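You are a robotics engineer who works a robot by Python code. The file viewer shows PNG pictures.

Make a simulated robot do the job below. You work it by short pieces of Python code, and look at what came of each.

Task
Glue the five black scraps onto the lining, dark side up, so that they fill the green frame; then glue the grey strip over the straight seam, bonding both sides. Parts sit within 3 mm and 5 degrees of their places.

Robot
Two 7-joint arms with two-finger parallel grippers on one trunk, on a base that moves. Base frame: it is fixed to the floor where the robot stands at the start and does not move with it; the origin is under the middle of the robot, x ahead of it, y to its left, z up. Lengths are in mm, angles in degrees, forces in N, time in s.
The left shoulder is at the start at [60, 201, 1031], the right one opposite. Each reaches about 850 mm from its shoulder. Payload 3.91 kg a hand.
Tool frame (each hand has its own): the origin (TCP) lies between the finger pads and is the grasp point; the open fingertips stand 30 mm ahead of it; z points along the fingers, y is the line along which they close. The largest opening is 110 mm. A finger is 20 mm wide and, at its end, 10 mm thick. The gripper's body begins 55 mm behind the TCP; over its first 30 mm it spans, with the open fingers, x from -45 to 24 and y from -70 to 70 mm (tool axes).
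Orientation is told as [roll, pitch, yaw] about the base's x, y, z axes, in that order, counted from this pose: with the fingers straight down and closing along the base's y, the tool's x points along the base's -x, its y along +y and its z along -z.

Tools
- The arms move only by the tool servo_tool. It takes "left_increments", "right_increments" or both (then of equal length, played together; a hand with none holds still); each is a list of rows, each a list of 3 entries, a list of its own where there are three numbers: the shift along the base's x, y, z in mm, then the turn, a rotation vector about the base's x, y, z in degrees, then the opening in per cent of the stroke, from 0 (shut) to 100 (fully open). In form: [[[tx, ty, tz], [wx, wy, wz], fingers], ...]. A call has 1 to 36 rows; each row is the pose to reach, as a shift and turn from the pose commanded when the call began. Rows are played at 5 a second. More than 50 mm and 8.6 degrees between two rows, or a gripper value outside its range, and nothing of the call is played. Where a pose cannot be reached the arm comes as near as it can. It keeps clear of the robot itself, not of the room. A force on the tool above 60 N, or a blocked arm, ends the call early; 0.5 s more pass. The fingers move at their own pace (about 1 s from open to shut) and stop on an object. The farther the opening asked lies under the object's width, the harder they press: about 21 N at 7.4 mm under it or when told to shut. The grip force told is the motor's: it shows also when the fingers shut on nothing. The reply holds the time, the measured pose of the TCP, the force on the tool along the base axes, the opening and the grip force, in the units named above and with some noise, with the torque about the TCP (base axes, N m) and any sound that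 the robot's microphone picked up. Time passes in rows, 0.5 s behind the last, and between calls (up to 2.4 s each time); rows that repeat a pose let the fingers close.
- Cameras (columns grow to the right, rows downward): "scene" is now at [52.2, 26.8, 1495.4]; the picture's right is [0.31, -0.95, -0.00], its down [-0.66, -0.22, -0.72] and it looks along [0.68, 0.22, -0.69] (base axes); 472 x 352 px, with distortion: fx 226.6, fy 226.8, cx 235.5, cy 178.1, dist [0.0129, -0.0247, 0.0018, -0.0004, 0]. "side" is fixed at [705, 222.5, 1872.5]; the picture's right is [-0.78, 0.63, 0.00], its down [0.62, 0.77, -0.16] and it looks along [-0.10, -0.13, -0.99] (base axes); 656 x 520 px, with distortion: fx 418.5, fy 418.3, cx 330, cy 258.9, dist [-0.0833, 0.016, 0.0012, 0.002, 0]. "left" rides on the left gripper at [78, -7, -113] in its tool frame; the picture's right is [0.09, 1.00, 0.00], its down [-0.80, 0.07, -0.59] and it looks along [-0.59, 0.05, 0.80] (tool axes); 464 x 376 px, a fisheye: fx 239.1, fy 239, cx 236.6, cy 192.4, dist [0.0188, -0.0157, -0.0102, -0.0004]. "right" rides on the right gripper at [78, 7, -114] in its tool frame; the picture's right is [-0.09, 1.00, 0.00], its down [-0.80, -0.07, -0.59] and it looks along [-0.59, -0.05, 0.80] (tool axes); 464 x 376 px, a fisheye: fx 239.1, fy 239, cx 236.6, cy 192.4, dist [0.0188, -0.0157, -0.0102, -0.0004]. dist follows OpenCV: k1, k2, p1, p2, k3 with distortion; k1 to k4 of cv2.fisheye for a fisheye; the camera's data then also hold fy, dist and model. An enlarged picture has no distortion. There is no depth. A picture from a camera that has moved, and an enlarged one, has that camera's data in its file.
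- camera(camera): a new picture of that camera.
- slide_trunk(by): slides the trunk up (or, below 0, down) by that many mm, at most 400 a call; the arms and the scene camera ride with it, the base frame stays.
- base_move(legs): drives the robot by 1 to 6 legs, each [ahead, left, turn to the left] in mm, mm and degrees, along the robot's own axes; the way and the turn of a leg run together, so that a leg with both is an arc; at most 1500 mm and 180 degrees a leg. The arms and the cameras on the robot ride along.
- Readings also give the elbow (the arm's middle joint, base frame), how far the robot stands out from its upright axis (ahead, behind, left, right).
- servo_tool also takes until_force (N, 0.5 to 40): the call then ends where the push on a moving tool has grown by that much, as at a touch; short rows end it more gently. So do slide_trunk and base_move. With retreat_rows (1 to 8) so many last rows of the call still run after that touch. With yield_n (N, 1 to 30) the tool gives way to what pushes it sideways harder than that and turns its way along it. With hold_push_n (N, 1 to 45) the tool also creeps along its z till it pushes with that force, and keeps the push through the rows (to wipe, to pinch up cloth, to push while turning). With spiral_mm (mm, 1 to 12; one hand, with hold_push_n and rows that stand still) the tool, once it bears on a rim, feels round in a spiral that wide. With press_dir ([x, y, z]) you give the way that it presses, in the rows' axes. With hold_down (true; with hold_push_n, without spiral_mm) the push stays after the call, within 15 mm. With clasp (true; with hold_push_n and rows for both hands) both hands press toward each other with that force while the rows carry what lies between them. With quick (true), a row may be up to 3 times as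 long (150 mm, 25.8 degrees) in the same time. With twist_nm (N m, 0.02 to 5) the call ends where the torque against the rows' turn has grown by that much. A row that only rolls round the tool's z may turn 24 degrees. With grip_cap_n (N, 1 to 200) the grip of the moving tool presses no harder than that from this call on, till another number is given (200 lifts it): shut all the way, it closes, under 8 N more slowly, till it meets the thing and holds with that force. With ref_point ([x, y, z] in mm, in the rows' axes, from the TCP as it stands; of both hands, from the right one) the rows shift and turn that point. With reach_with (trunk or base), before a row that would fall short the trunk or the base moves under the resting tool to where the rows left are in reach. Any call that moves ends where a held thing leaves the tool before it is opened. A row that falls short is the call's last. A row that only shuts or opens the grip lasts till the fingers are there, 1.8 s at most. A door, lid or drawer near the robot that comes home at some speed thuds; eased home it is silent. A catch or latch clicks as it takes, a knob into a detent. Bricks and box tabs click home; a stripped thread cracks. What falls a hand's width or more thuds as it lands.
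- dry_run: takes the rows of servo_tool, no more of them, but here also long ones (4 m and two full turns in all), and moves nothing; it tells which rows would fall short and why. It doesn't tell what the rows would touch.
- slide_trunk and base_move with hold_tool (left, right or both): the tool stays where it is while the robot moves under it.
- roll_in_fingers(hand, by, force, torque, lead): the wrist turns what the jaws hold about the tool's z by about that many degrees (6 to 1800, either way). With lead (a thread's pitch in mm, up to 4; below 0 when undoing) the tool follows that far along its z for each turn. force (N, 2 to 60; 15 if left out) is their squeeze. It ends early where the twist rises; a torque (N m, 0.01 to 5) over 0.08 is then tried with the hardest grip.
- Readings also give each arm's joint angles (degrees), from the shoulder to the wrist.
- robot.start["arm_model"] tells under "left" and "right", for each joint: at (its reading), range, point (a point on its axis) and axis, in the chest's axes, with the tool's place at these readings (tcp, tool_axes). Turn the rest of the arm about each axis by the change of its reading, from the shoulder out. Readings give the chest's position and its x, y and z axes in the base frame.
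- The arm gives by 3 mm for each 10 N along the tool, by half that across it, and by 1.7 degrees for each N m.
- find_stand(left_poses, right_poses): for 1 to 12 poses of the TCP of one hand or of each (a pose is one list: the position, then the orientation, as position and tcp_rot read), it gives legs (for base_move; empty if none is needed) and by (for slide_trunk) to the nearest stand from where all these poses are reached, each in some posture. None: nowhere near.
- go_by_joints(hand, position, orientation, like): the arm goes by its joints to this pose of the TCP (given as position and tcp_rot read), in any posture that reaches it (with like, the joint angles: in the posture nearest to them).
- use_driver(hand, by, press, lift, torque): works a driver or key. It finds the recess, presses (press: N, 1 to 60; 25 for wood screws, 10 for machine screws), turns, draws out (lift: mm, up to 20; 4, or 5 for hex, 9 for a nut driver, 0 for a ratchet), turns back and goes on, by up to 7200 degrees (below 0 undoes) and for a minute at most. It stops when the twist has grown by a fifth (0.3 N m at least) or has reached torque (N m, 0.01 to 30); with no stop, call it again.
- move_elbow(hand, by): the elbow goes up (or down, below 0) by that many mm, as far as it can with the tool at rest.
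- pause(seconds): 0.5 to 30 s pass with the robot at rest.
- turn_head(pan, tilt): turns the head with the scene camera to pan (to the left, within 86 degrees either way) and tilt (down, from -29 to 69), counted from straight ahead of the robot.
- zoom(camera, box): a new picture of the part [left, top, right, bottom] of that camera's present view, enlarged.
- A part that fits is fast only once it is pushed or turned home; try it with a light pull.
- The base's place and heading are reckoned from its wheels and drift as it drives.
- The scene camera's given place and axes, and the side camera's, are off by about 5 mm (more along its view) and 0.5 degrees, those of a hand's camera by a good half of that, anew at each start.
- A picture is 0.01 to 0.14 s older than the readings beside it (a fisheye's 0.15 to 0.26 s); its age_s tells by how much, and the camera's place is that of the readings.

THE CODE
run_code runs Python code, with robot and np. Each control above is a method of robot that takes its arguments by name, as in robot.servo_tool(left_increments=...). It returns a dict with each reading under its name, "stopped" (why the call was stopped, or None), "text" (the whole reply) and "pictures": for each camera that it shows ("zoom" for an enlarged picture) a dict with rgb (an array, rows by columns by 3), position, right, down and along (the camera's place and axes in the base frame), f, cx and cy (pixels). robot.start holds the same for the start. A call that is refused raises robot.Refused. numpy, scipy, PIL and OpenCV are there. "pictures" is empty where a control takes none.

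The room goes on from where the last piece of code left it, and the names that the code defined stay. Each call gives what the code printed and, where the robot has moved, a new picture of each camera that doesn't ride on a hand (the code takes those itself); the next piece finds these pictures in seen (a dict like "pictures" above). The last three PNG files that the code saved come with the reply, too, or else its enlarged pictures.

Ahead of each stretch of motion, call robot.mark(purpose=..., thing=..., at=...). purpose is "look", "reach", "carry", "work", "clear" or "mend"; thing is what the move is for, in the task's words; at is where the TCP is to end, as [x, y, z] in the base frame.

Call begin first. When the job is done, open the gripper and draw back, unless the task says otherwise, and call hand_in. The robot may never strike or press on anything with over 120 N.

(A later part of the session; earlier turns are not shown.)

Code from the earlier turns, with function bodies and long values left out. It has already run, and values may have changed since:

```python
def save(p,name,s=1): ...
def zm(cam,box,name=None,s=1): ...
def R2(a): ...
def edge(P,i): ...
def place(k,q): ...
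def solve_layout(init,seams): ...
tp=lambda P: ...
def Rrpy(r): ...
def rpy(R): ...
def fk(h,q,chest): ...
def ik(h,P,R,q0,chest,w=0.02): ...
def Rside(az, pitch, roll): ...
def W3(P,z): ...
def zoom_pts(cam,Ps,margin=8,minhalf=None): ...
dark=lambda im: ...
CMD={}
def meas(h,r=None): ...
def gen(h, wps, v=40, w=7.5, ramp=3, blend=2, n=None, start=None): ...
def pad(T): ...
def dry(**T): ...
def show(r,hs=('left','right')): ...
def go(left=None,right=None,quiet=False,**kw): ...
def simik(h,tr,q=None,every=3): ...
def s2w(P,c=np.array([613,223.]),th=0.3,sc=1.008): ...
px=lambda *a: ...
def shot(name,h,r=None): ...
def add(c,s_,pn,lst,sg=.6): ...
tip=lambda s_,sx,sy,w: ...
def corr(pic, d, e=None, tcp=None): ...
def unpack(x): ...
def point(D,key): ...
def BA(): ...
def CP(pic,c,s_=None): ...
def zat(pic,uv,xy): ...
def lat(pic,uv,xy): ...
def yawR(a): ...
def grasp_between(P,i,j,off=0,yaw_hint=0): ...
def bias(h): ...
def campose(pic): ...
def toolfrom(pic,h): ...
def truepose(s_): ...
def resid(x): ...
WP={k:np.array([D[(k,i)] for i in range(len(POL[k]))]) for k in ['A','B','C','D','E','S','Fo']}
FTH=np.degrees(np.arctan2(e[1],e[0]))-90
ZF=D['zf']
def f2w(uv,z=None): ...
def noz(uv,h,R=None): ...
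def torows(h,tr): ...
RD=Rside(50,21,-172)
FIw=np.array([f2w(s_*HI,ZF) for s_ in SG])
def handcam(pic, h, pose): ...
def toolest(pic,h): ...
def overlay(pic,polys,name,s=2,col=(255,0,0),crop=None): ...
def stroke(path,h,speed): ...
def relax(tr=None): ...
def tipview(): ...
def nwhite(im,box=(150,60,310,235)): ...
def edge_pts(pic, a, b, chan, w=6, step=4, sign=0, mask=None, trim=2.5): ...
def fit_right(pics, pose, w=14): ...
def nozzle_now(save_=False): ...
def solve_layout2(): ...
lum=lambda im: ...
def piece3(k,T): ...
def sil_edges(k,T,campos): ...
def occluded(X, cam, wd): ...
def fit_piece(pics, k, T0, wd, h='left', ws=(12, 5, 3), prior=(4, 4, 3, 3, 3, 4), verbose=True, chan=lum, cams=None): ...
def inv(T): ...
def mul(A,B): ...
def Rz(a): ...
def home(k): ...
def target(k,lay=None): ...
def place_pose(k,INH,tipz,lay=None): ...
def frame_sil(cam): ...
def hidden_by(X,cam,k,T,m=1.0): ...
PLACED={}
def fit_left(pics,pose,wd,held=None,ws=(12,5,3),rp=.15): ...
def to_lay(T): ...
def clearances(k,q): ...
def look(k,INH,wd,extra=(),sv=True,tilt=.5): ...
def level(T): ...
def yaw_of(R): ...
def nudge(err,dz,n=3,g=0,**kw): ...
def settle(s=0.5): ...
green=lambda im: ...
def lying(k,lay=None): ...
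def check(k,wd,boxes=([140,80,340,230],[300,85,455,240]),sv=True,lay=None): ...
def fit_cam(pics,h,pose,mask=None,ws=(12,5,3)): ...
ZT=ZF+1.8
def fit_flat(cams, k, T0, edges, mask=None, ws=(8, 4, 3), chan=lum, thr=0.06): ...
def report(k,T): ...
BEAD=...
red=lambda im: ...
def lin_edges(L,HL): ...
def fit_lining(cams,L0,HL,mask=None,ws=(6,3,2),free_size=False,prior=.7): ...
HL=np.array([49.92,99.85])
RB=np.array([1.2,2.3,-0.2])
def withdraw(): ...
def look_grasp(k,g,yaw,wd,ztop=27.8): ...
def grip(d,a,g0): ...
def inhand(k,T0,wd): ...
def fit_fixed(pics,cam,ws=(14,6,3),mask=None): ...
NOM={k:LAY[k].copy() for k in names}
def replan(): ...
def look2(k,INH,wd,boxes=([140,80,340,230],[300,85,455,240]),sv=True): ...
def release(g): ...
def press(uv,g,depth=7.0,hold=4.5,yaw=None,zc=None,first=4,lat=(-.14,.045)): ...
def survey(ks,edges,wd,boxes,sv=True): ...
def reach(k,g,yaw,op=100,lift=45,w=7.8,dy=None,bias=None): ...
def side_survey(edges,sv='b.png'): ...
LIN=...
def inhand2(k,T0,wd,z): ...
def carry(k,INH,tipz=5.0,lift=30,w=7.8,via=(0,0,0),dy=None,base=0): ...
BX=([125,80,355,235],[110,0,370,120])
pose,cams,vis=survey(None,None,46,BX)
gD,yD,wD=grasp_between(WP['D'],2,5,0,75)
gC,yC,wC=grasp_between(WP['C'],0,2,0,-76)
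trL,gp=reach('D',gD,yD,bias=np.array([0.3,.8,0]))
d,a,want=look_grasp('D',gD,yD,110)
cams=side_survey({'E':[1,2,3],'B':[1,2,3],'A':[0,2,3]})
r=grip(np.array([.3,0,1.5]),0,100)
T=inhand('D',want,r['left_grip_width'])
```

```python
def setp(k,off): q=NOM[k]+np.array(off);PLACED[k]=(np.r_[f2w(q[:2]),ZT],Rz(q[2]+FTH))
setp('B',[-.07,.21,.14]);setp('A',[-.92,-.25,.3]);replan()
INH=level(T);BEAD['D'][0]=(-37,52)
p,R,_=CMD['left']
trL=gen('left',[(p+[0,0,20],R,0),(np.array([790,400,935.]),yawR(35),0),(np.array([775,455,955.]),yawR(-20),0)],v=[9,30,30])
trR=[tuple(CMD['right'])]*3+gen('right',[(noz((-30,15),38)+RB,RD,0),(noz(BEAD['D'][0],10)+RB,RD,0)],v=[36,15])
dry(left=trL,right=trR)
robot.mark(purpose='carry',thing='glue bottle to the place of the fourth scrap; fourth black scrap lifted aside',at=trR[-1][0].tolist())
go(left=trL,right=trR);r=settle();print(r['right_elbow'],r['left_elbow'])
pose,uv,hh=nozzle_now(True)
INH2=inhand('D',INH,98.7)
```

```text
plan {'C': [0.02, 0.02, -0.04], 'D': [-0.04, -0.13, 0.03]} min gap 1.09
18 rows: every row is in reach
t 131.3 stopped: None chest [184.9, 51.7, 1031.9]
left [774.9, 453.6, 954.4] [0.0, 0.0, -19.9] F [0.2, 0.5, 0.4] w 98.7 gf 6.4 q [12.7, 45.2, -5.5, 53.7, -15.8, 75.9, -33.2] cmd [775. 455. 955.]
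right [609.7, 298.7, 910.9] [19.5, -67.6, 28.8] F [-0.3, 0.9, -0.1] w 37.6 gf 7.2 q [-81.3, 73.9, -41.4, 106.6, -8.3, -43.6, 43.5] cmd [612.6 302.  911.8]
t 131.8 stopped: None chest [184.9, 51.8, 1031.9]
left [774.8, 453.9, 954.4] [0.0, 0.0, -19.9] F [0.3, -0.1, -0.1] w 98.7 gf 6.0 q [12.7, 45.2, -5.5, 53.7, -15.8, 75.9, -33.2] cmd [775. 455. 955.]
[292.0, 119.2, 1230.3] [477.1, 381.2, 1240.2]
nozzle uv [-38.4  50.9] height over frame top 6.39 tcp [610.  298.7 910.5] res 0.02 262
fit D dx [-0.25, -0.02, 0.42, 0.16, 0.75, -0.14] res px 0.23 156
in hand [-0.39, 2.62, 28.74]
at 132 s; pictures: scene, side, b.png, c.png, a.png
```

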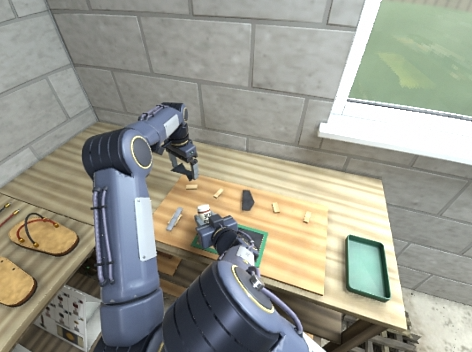

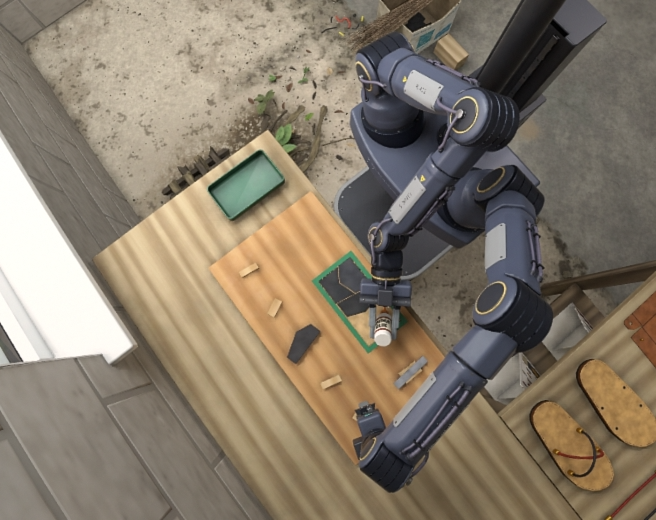

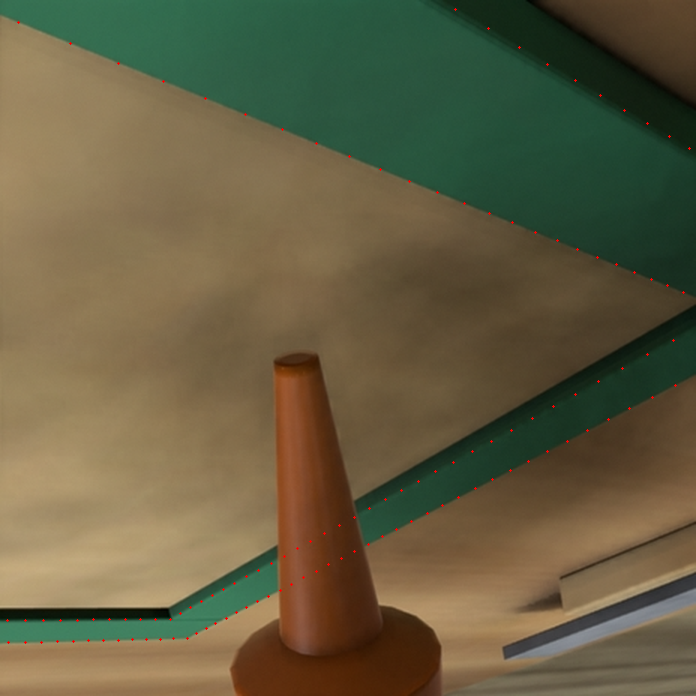

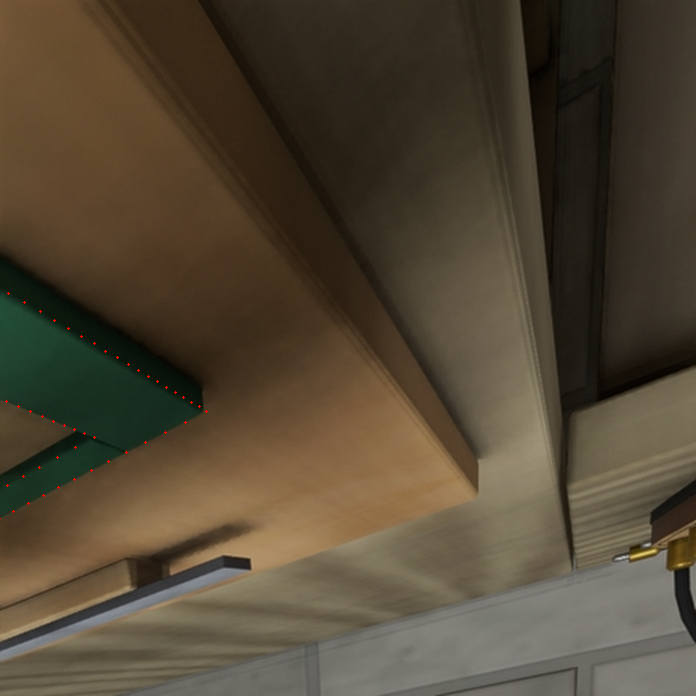

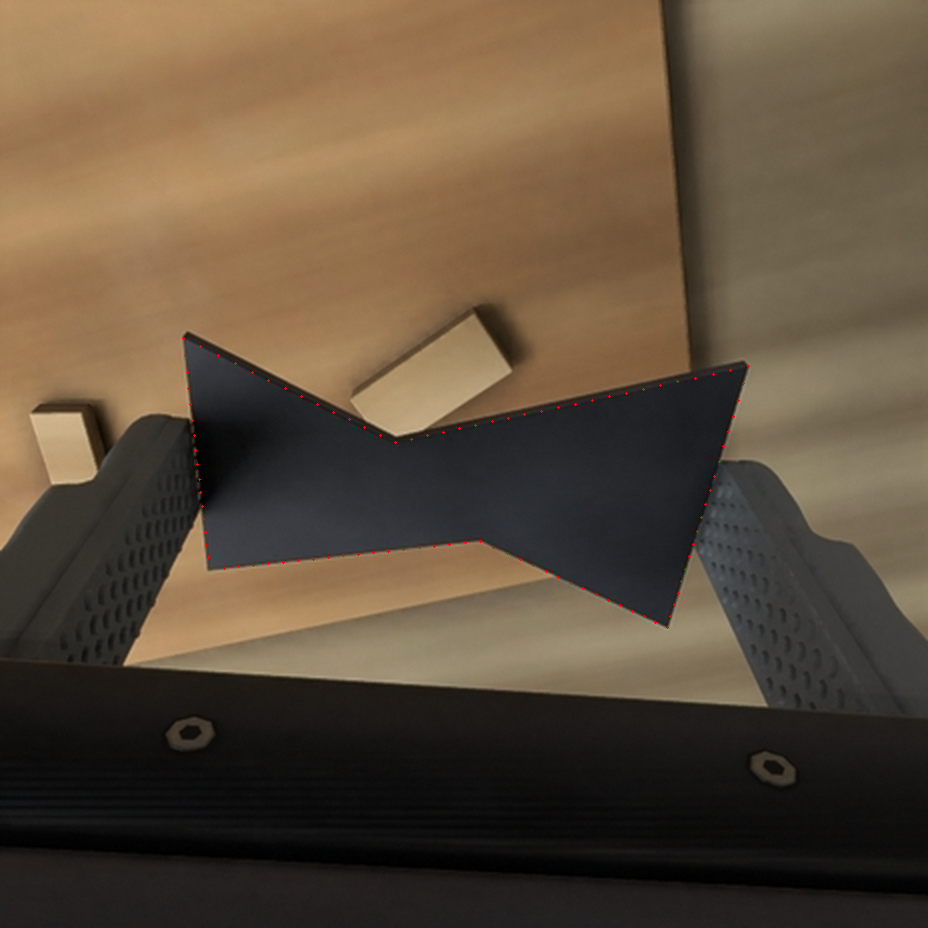

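```python
HN=4.0
robot.mark(purpose='work',thing='glue on the lining for the fourth and fifth scraps',at=noz(BEAD['C'][-1],3).tolist())
go(right=gen('right',[(noz(BEAD['D'][0],HN)+RB,RD,0)],n=2)+stroke(BEAD['D'],HN,6.3),grip_cap_n=200)
pose,uv,hh=nozzle_now()
save(zm('right',[100,0,400,140]),'a.png',2)
```

```text
t 136.5 stopped: None chest [185.2, 51.8, 1031.8]
right [683.7, 301.5, 906.1] [19.3, -67.9, 29.0] F [0.2, 0.3, -1.7] w 37.0 gf 20.1 q [-70.5, 76.6, -41.7, 94.7, -17.2, -41.3, 46.8] cmd [686.7 304.9 905.8]
nozzle uv [37.8 54.7] height over frame top -0.6 tcp [685.9 301.3 903.8] res 0.01 176
at 136 s; pictures: scene, side, a.png
```

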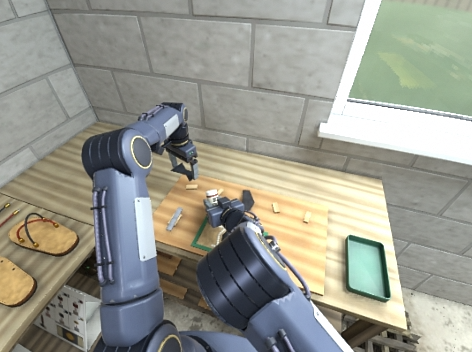

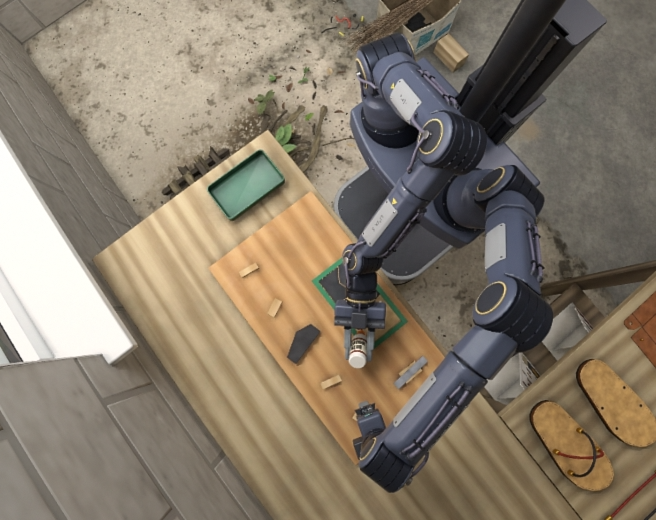

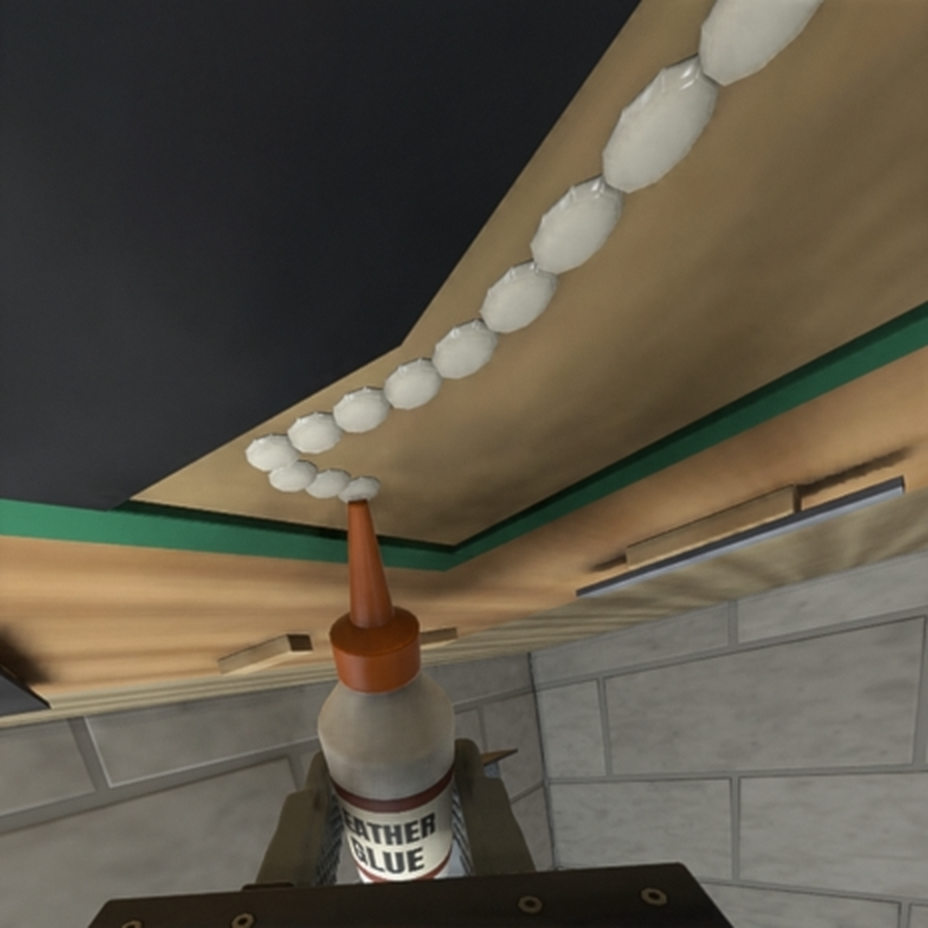

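```python
a=BEAD['D'][-1];BEAD['C']=[(37,87),(37,81),(-10,66),(-37,78),(-37,87),(10,87)];b=BEAD['C'][0]
hop=[(noz(a,HN+6)+RB,RD,0),(noz(np.add(a,[0,7]),HN+10)+RB,RD,0),(noz(np.add(b,[0,-8]),HN+10)+RB,RD,0),(noz(b,HN+5)+RB,RD,0),(noz(b,HN)+RB,RD,0)]
go(right=hop+stroke(BEAD['C'],HN,6.5))
save(zm('right',[60,0,400,150]),'a.png',2)
```

```text
t 142.2 stopped: None chest [185.2, 51.8, 1032.3]
right [658.9, 332.4, 906.4] [19.3, -68.0, 29.2] F [0.3, 0.0, -1.1] w 37.0 gf 20.4 q [-75.6, 78.3, -41.5, 93.5, -12.1, -37.9, 46.7] cmd [660.1 336.3 905.8]
at 142 s; pictures: scene, side, a.png
```

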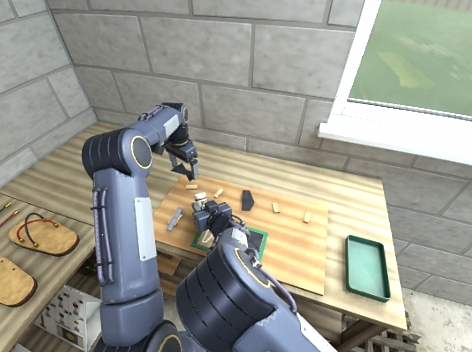

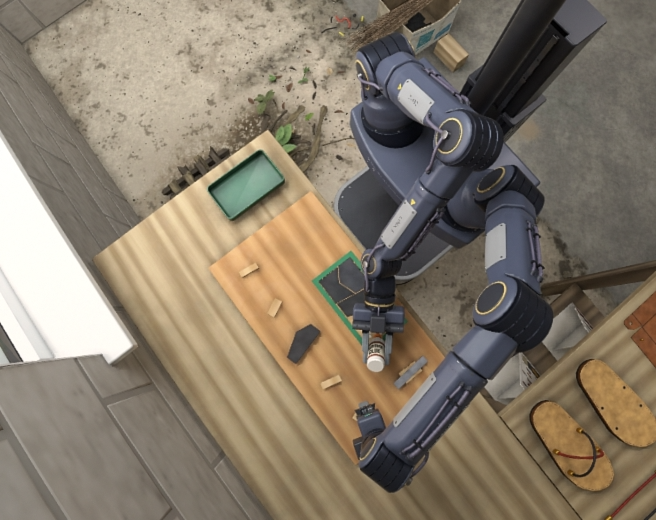

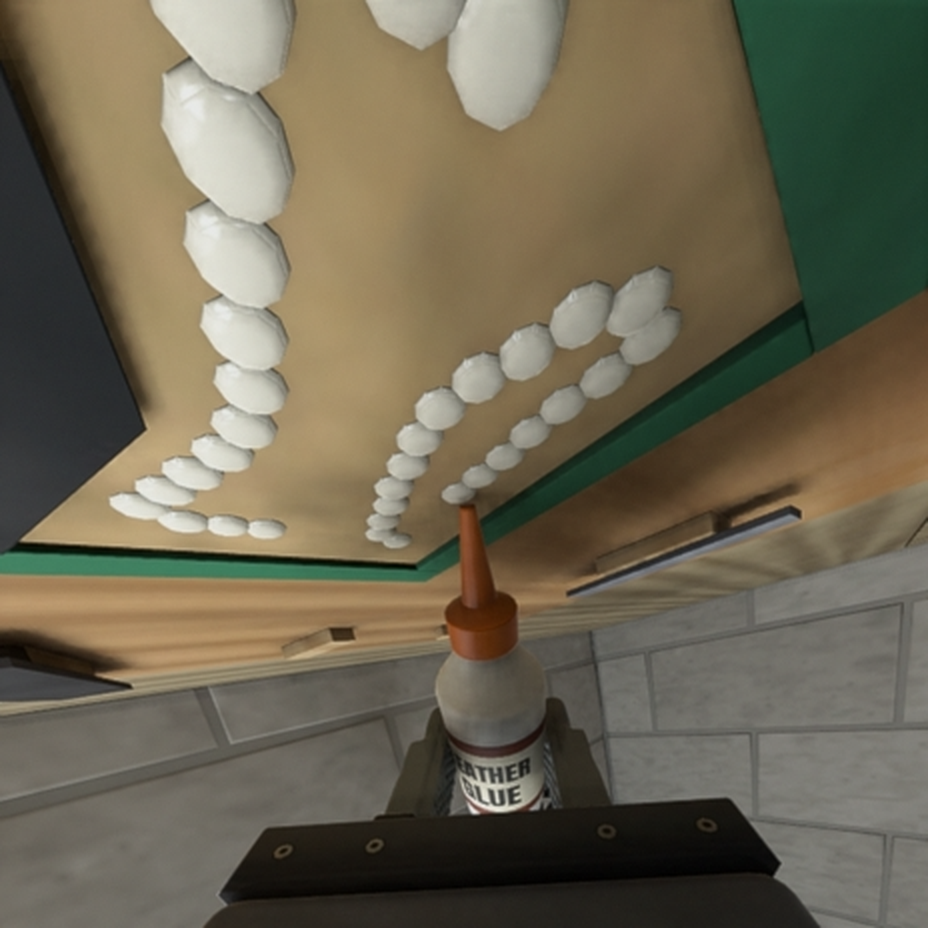

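```python
INH=inhand2('D',INH,98.7,28.45)
trR=withdraw()
P,yw=place_pose('D',INH,ZF+5.3);P=P+np.array([0,0.8,0]);print(P,yw)
trL=[tuple(CMD['left'])]*4+gen('left',[(P+[25,55,50],yawR(yw+12),0),(P+[0,0,20],yawR(yw),0),(P,yawR(yw),0)],v=[32,24,8])
dry(left=trL,right=trR)
robot.mark(purpose='carry',thing='fourth black scrap to its place in the frame; glue bottle out of the way',at=P.tolist())
go(left=trL,right=trR,grip_cap_n=7);settle()
pose,err=look2('D',INH,98.7,BX)
```

```text
flat fit res 0.5 155
in hand [-0.27, 2.52, 28.45]
[612.3 265.5 870.1] -90.77184663271036
21 rows: every row is in reach
t 146.7 stopped: None chest [185.4, 50.3, 1031.2]
left [611.9, 263.1, 871.4] [-0.2, 0.0, -90.7] F [0.6, 0.3, -0.6] w 98.7 gf 6.6 q [4.0, 30.8, 6.1, 110.6, -34.1, 44.6, -63.7] cmd [612.3 265.5 870.1]
right [609.9, -48.5, 951.0] [19.3, -67.8, 29.0] F [-0.9, 0.0, -1.9] w 37.5 gf 6.9 q [-44.6, 50.1, -67.4, 136.1, -62.0, -84.5, 33.0] cmd [612. -45. 950.]
t 147.2 stopped: None chest [185.4, 50.3, 1031.2]
left [611.8, 263.1, 871.5] [-0.2, 0.0, -90.7] F [-0.4, 0.2, 0.1] w 98.7 gf 6.4 q [4.0, 30.8, 6.1, 110.6, -34.0, 44.6, -63.7] cmd [612.3 265.5 870.1]
frame fit dx [1.2, 0.07, 0.18, 0.0, -0.0, 0.04] res 0.02 205
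tcp [613.29, 264.01, 871.48] rpy [-0.08, -0.01, -90.65] tips over frame 6.71 error [0.97, -0.64, 0.12] {'u-': 2.46, 'u+': 0.62, 'A3': [1.62, 1.63], 'A2': [0.27, 0.64]}
at 147 s; pictures: scene, side, a.png
```

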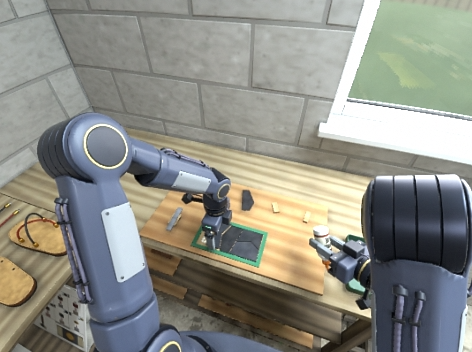

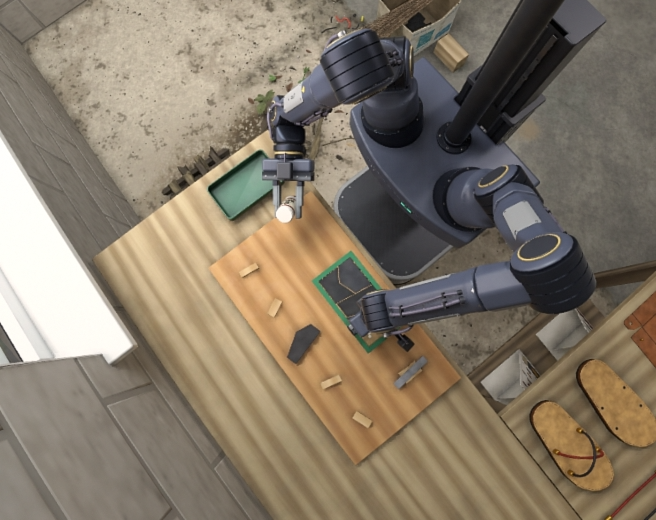

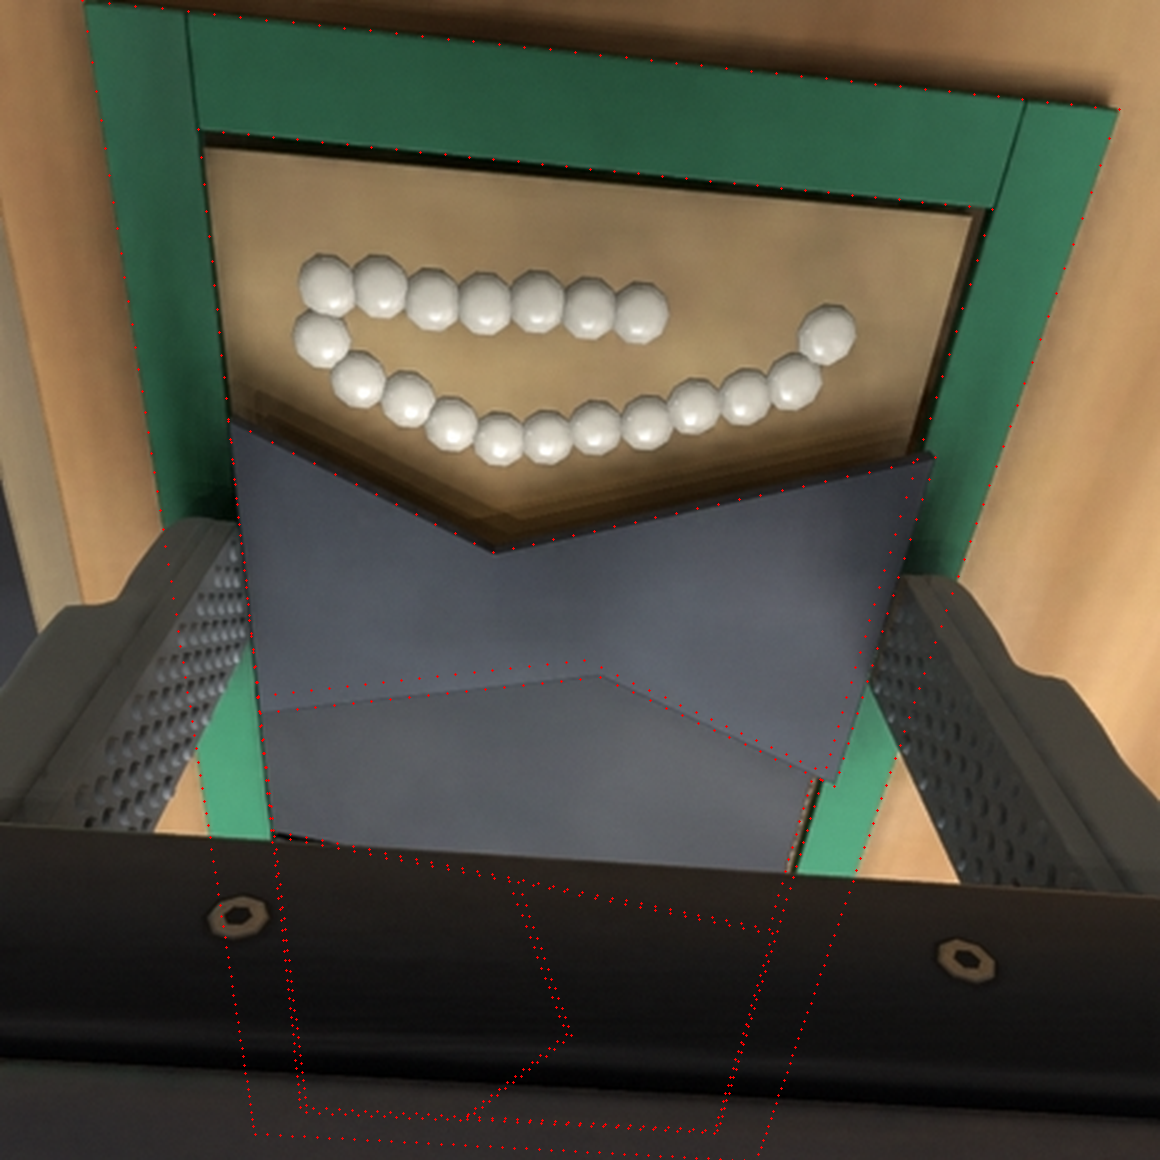

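```python
r=nudge(err+[.2,-.1,0],-5.2);settle()
pose,err=look2('D',INH,98.7,BX)
save(zm('right',[262,15,378,85]),'b.png',2.5)
```

```text
t 148.1 stopped: None chest [185.4, 50.2, 1031.2]
left [611.1, 264.1, 865.6] [-0.2, 0.0, -90.7] F [-1.4, -0.5, 2.1] w 98.7 gf 6.1 q [4.0, 31.2, 5.7, 111.1, -34.5, 43.7, -63.3] cmd [611.1 266.2 864.9]
t 148.6 stopped: None chest [185.4, 50.2, 1031.2]
left [611.1, 264.4, 865.5] [-0.2, 0.0, -90.7] F [0.0, 0.1, 1.1] w 98.7 gf 6.4 q [4.1, 31.2, 5.7, 111.1, -34.5, 43.7, -63.4] cmd [611.1 266.2 864.9]
frame fit dx [0.28, -0.56, 0.63, 0.01, -0.0, 0.08] res 0.02 204
tcp [611.43, 264.24, 866.55] rpy [-0.04, -0.06, -90.66] tips over frame 1.78 error [-0.86, -0.47, 0.11] {'u-': 0.63, 'u+': 2.47, 'A3': [1.05, 1.07], 'A2': [0.83, 1.22]}
at 149 s; pictures: scene, side, a.png, b.png
```

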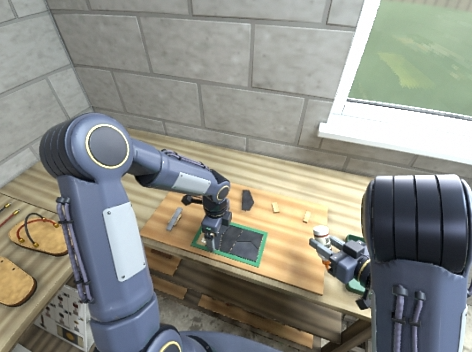

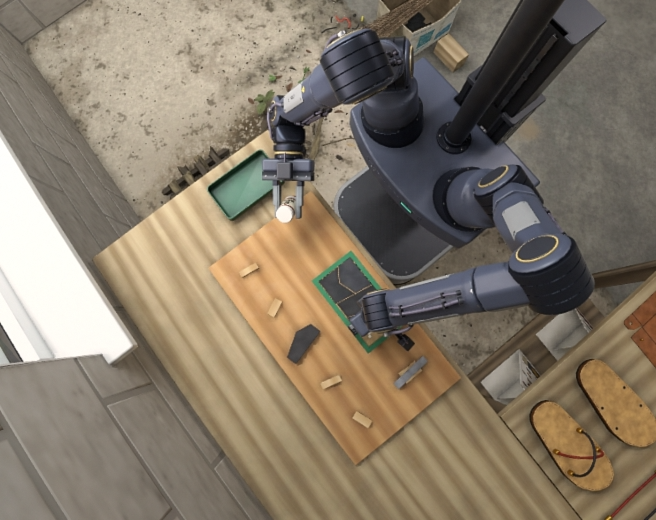

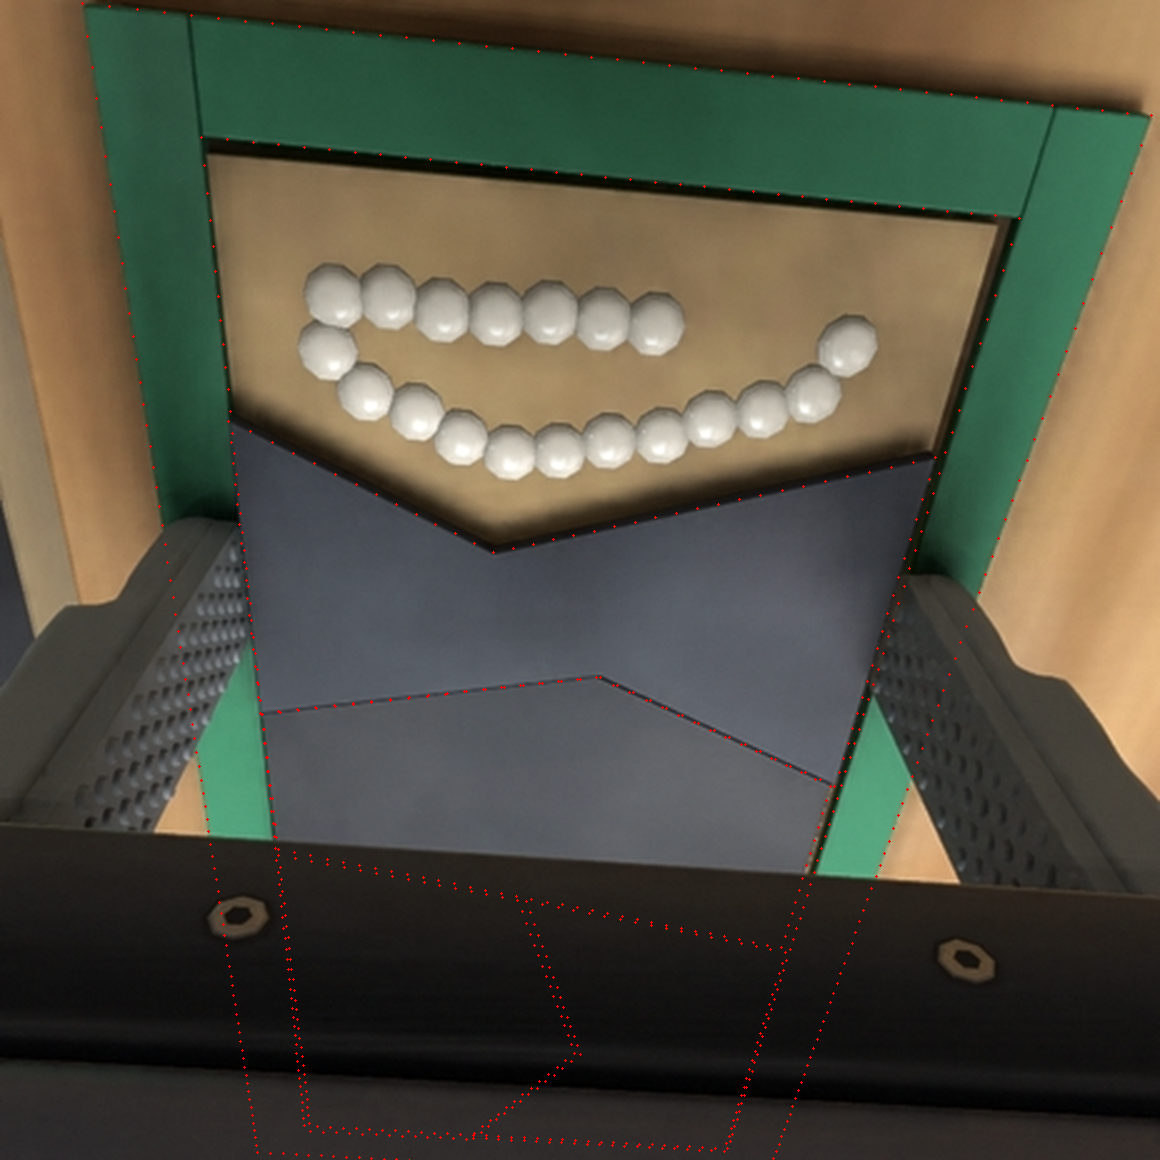

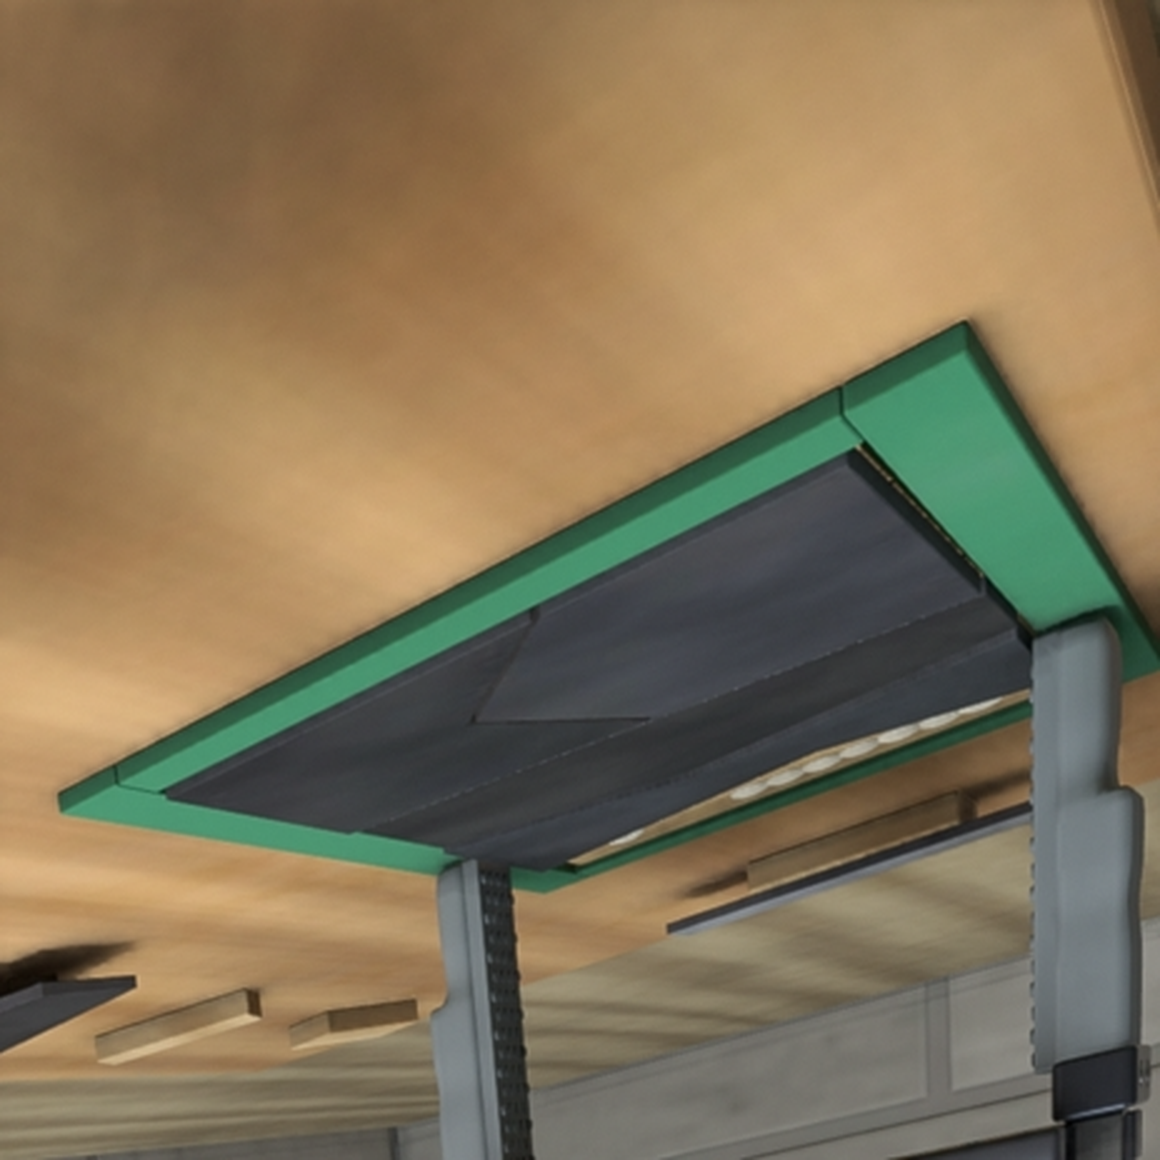

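```python
p,R,_=CMD['left'];p=p+[.55,.1,0]
robot.mark(purpose='work',thing='fourth black scrap: let it down on the glue and press it',at=(p+[0,0,9]).tolist())
go(left=[(p,R,0),(p,R,96),(p,R,96),(p+[0,0,4],R,96),(p+[0,0,9],R,96)],quiet=True);settle()
TD=mul(pose,INH);PLACED['D']=(np.r_[TD[0][:2]+[.4,0],ZT],Rz(to_lay(TD)[2]+FTH))
pose,cams,vis=survey(None,None,105,BX)
T=fit_flat(cams[:1],'D',PLACED['D'],[0,1],mask=vis,ws=(5,3,2));PLACED['D']=T;report('D',T)
overlay(cams[0],[FIw]+[piece3(k,T)[0] for k,T in PLACED.items()],'a.png',2.5)
save(zm('right',[262,15,378,85]),'b.png',2.5)
```

```text
t 151.5 stopped: None chest [185.4, 50.3, 1031.2]
left [611.9, 265.8, 873.4] [-0.2, -0.1, -90.7] F [0.5, -0.4, 0.5] w 106.1 gf 0.1 q [4.2, 30.3, 6.2, 110.7, -33.8, 45.0, -64.1] cmd [611.7 266.3 873.9]
frame fit dx [0.15, -0.34, 0.26, 0.04, 0.01, 0.13] res 0.23 207
tcp [612.19, 265.15, 873.86]
flat fit res 0.05 68
D error [0.2, 0.12, 0.1] {'u-': 1.69, 'u+': 1.41, 'A3': [2.0, 2.03], 'A2': [1.18, 1.57]}
at 152 s; pictures: scene, side, a.png, b.png
```

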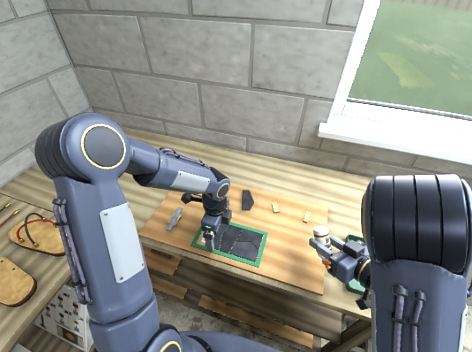

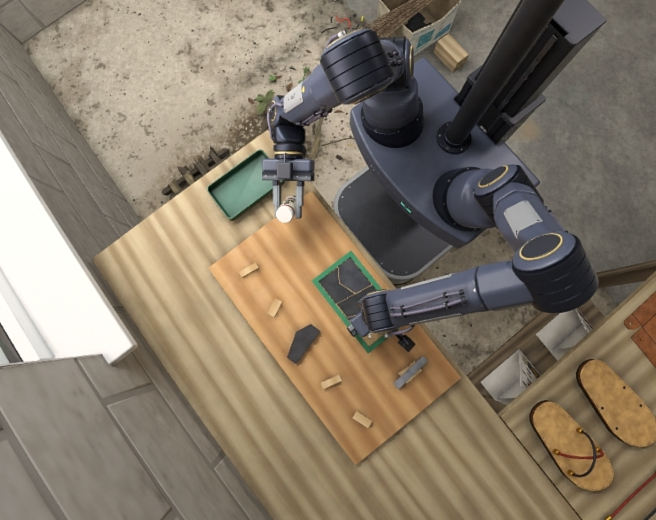

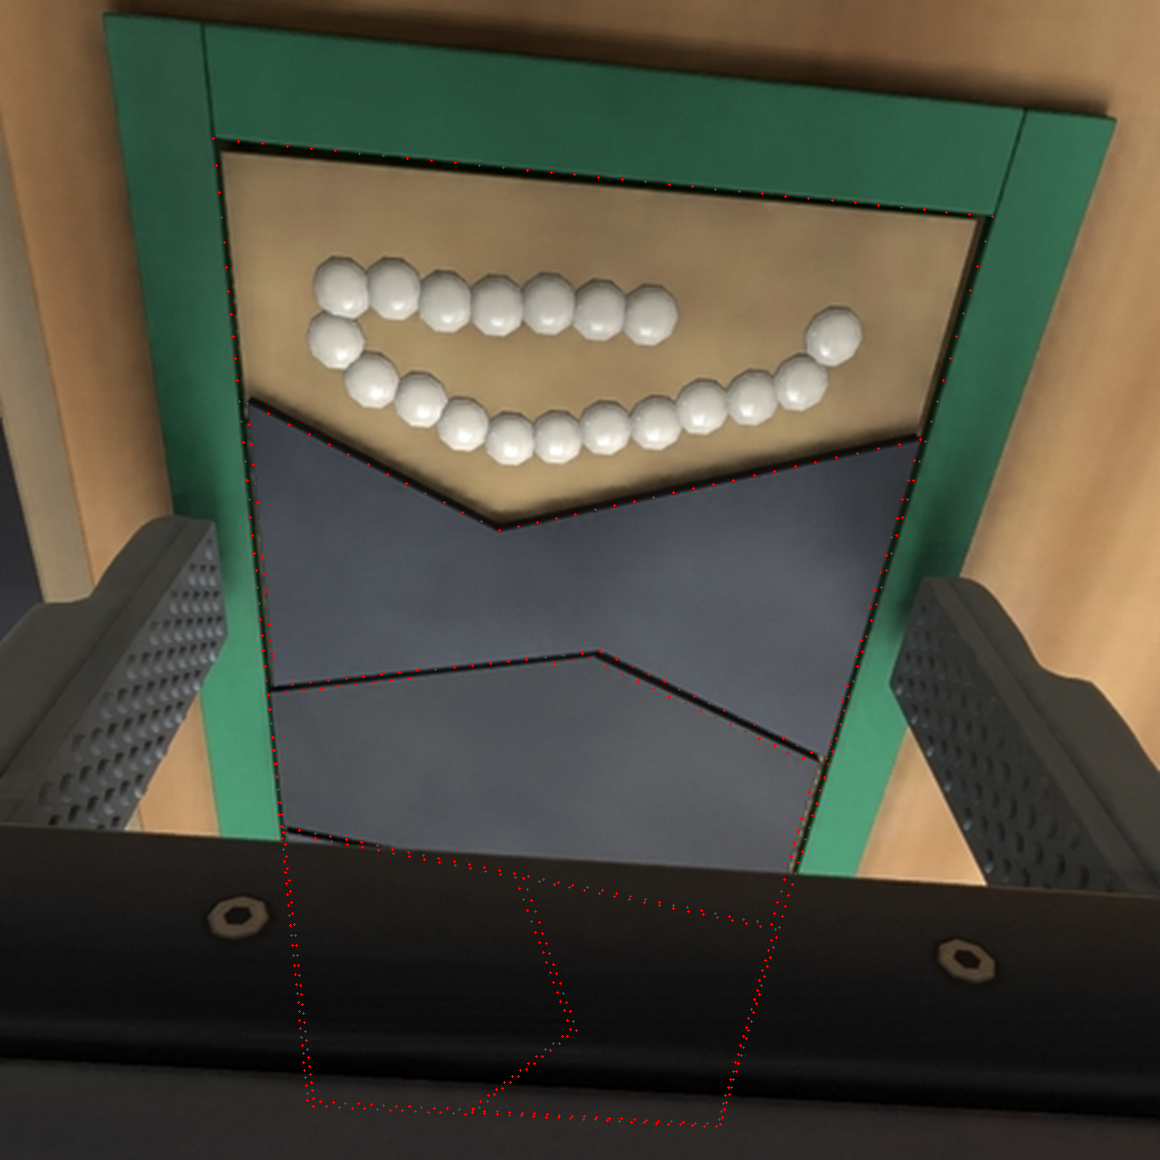

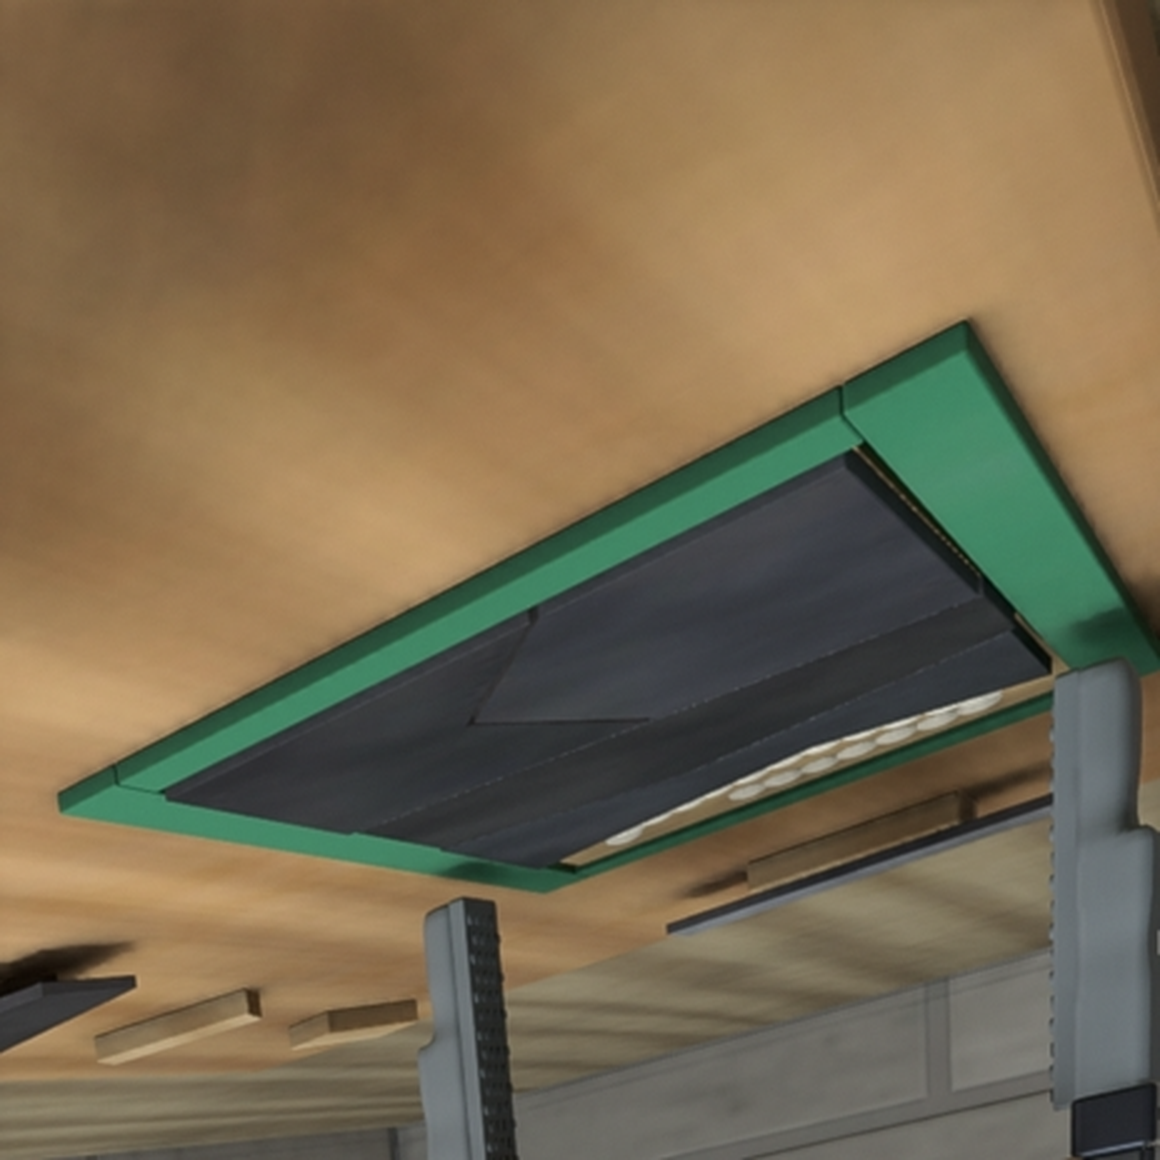

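```python
robot.mark(purpose='work',thing='press the fourth black scrap onto the glue',at=np.r_[f2w((1,42.5)),866].tolist())
r=press((1,42.5),42,lat=(-.14,.0))
pose,cams,vis=survey(None,None,46,BX)
T=fit_flat(cams[:1],'D',PLACED['D'],[0,1],mask=vis,ws=(5,3,2));report('D',T)
x=fit_lining(cams,LIN,HL,mask=lambda X,j:vis(X,j) and not any(hidden_by(X,cams[0]['position'],k,T,2) for k,T in PLACED.items()))
overlay(cams[0],[FIw]+[piece3(k,T)[0] for k,T in PLACED.items()],'c.png',2)
gC2=gC+R2(14.2)@np.array([0,2.0])
trL,gp=reach('C',gC2,yC,bias=np.array([0.3,.8,1.0]));dry(left=trL)
robot.mark(purpose='reach',thing='fifth black scrap',at=gp.tolist())
go(left=trL);settle()
d,a,want=look_grasp('C',gC2,yC,110,ztop=28.2)
```

```text
t 154.5 stopped: None chest [183.9, 50.1, 1030.1]
left [613.3, 262.4, 866.7] [0.1, 0.0, -90.7] F [-3.3, -0.4, 21.1] w 46.0 gf 0.1 q [3.9, 31.6, 5.7, 110.6, -34.6, 43.7, -63.3] cmd [612.6 265.3 859.7]
t 159.0 stopped: None chest [184.0, 50.0, 1030.0]
left [613.3, 262.5, 866.7] [0.1, -0.1, -90.7] F [-3.1, -0.4, 19.2] w 46.0 gf 0.0 q [4.0, 31.5, 5.8, 110.6, -34.6, 43.7, -63.4] cmd [612.6 265.3 859.7]
frame fit dx [0.36, 0.63, -0.05, 0.07, 0.01, 0.18] res 0.21 252
tcp [613.49, 263.61, 867.04]
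flat fit res 0.22 70
D error [0.29, 0.12, 0.12] {'u-': 1.78, 'u+': 1.31, 'A3': [2.06, 2.07], 'A2': [1.16, 1.53]}
lining [0.26, -0.19, 0.49, 49.92, 99.85] res 0.03 [26, 86, 22, 0]
13 rows: every row is in reach
t 161.8 stopped: None chest [185.1, 50.5, 1030.3]
left [783.6, 214.9, 870.8] [0.0, -0.3, -75.8] F [0.2, -0.7, 0.4] w 110.1 gf 0.1 q [-2.3, 54.5, 5.7, 67.6, -27.6, 62.8, -56.4] cmd [783.8 216.1 871.2]
t 162.3 stopped: None chest [185.1, 50.5, 1030.3]
left [782.9, 214.7, 870.9] [0.1, -0.3, -75.8] F [0.0, 0.9, -0.1] w 110.1 gf 0.1 q [-2.3, 54.5, 5.7, 67.7, -27.6, 62.6, -56.4] cmd [783.8 216.1 871.2]
fit C dx [0.89, -0.19, -0.86, -0.03, -2.24, 0.28] res px 0.24 159
piece in tool [-1.08, -1.89, 27.68] want [-2.0, -1.56, 28.2] move [-0.55, 0.81, 0.52] yaw -0.25
at 162 s; pictures: scene, side, c.png, a.png
```

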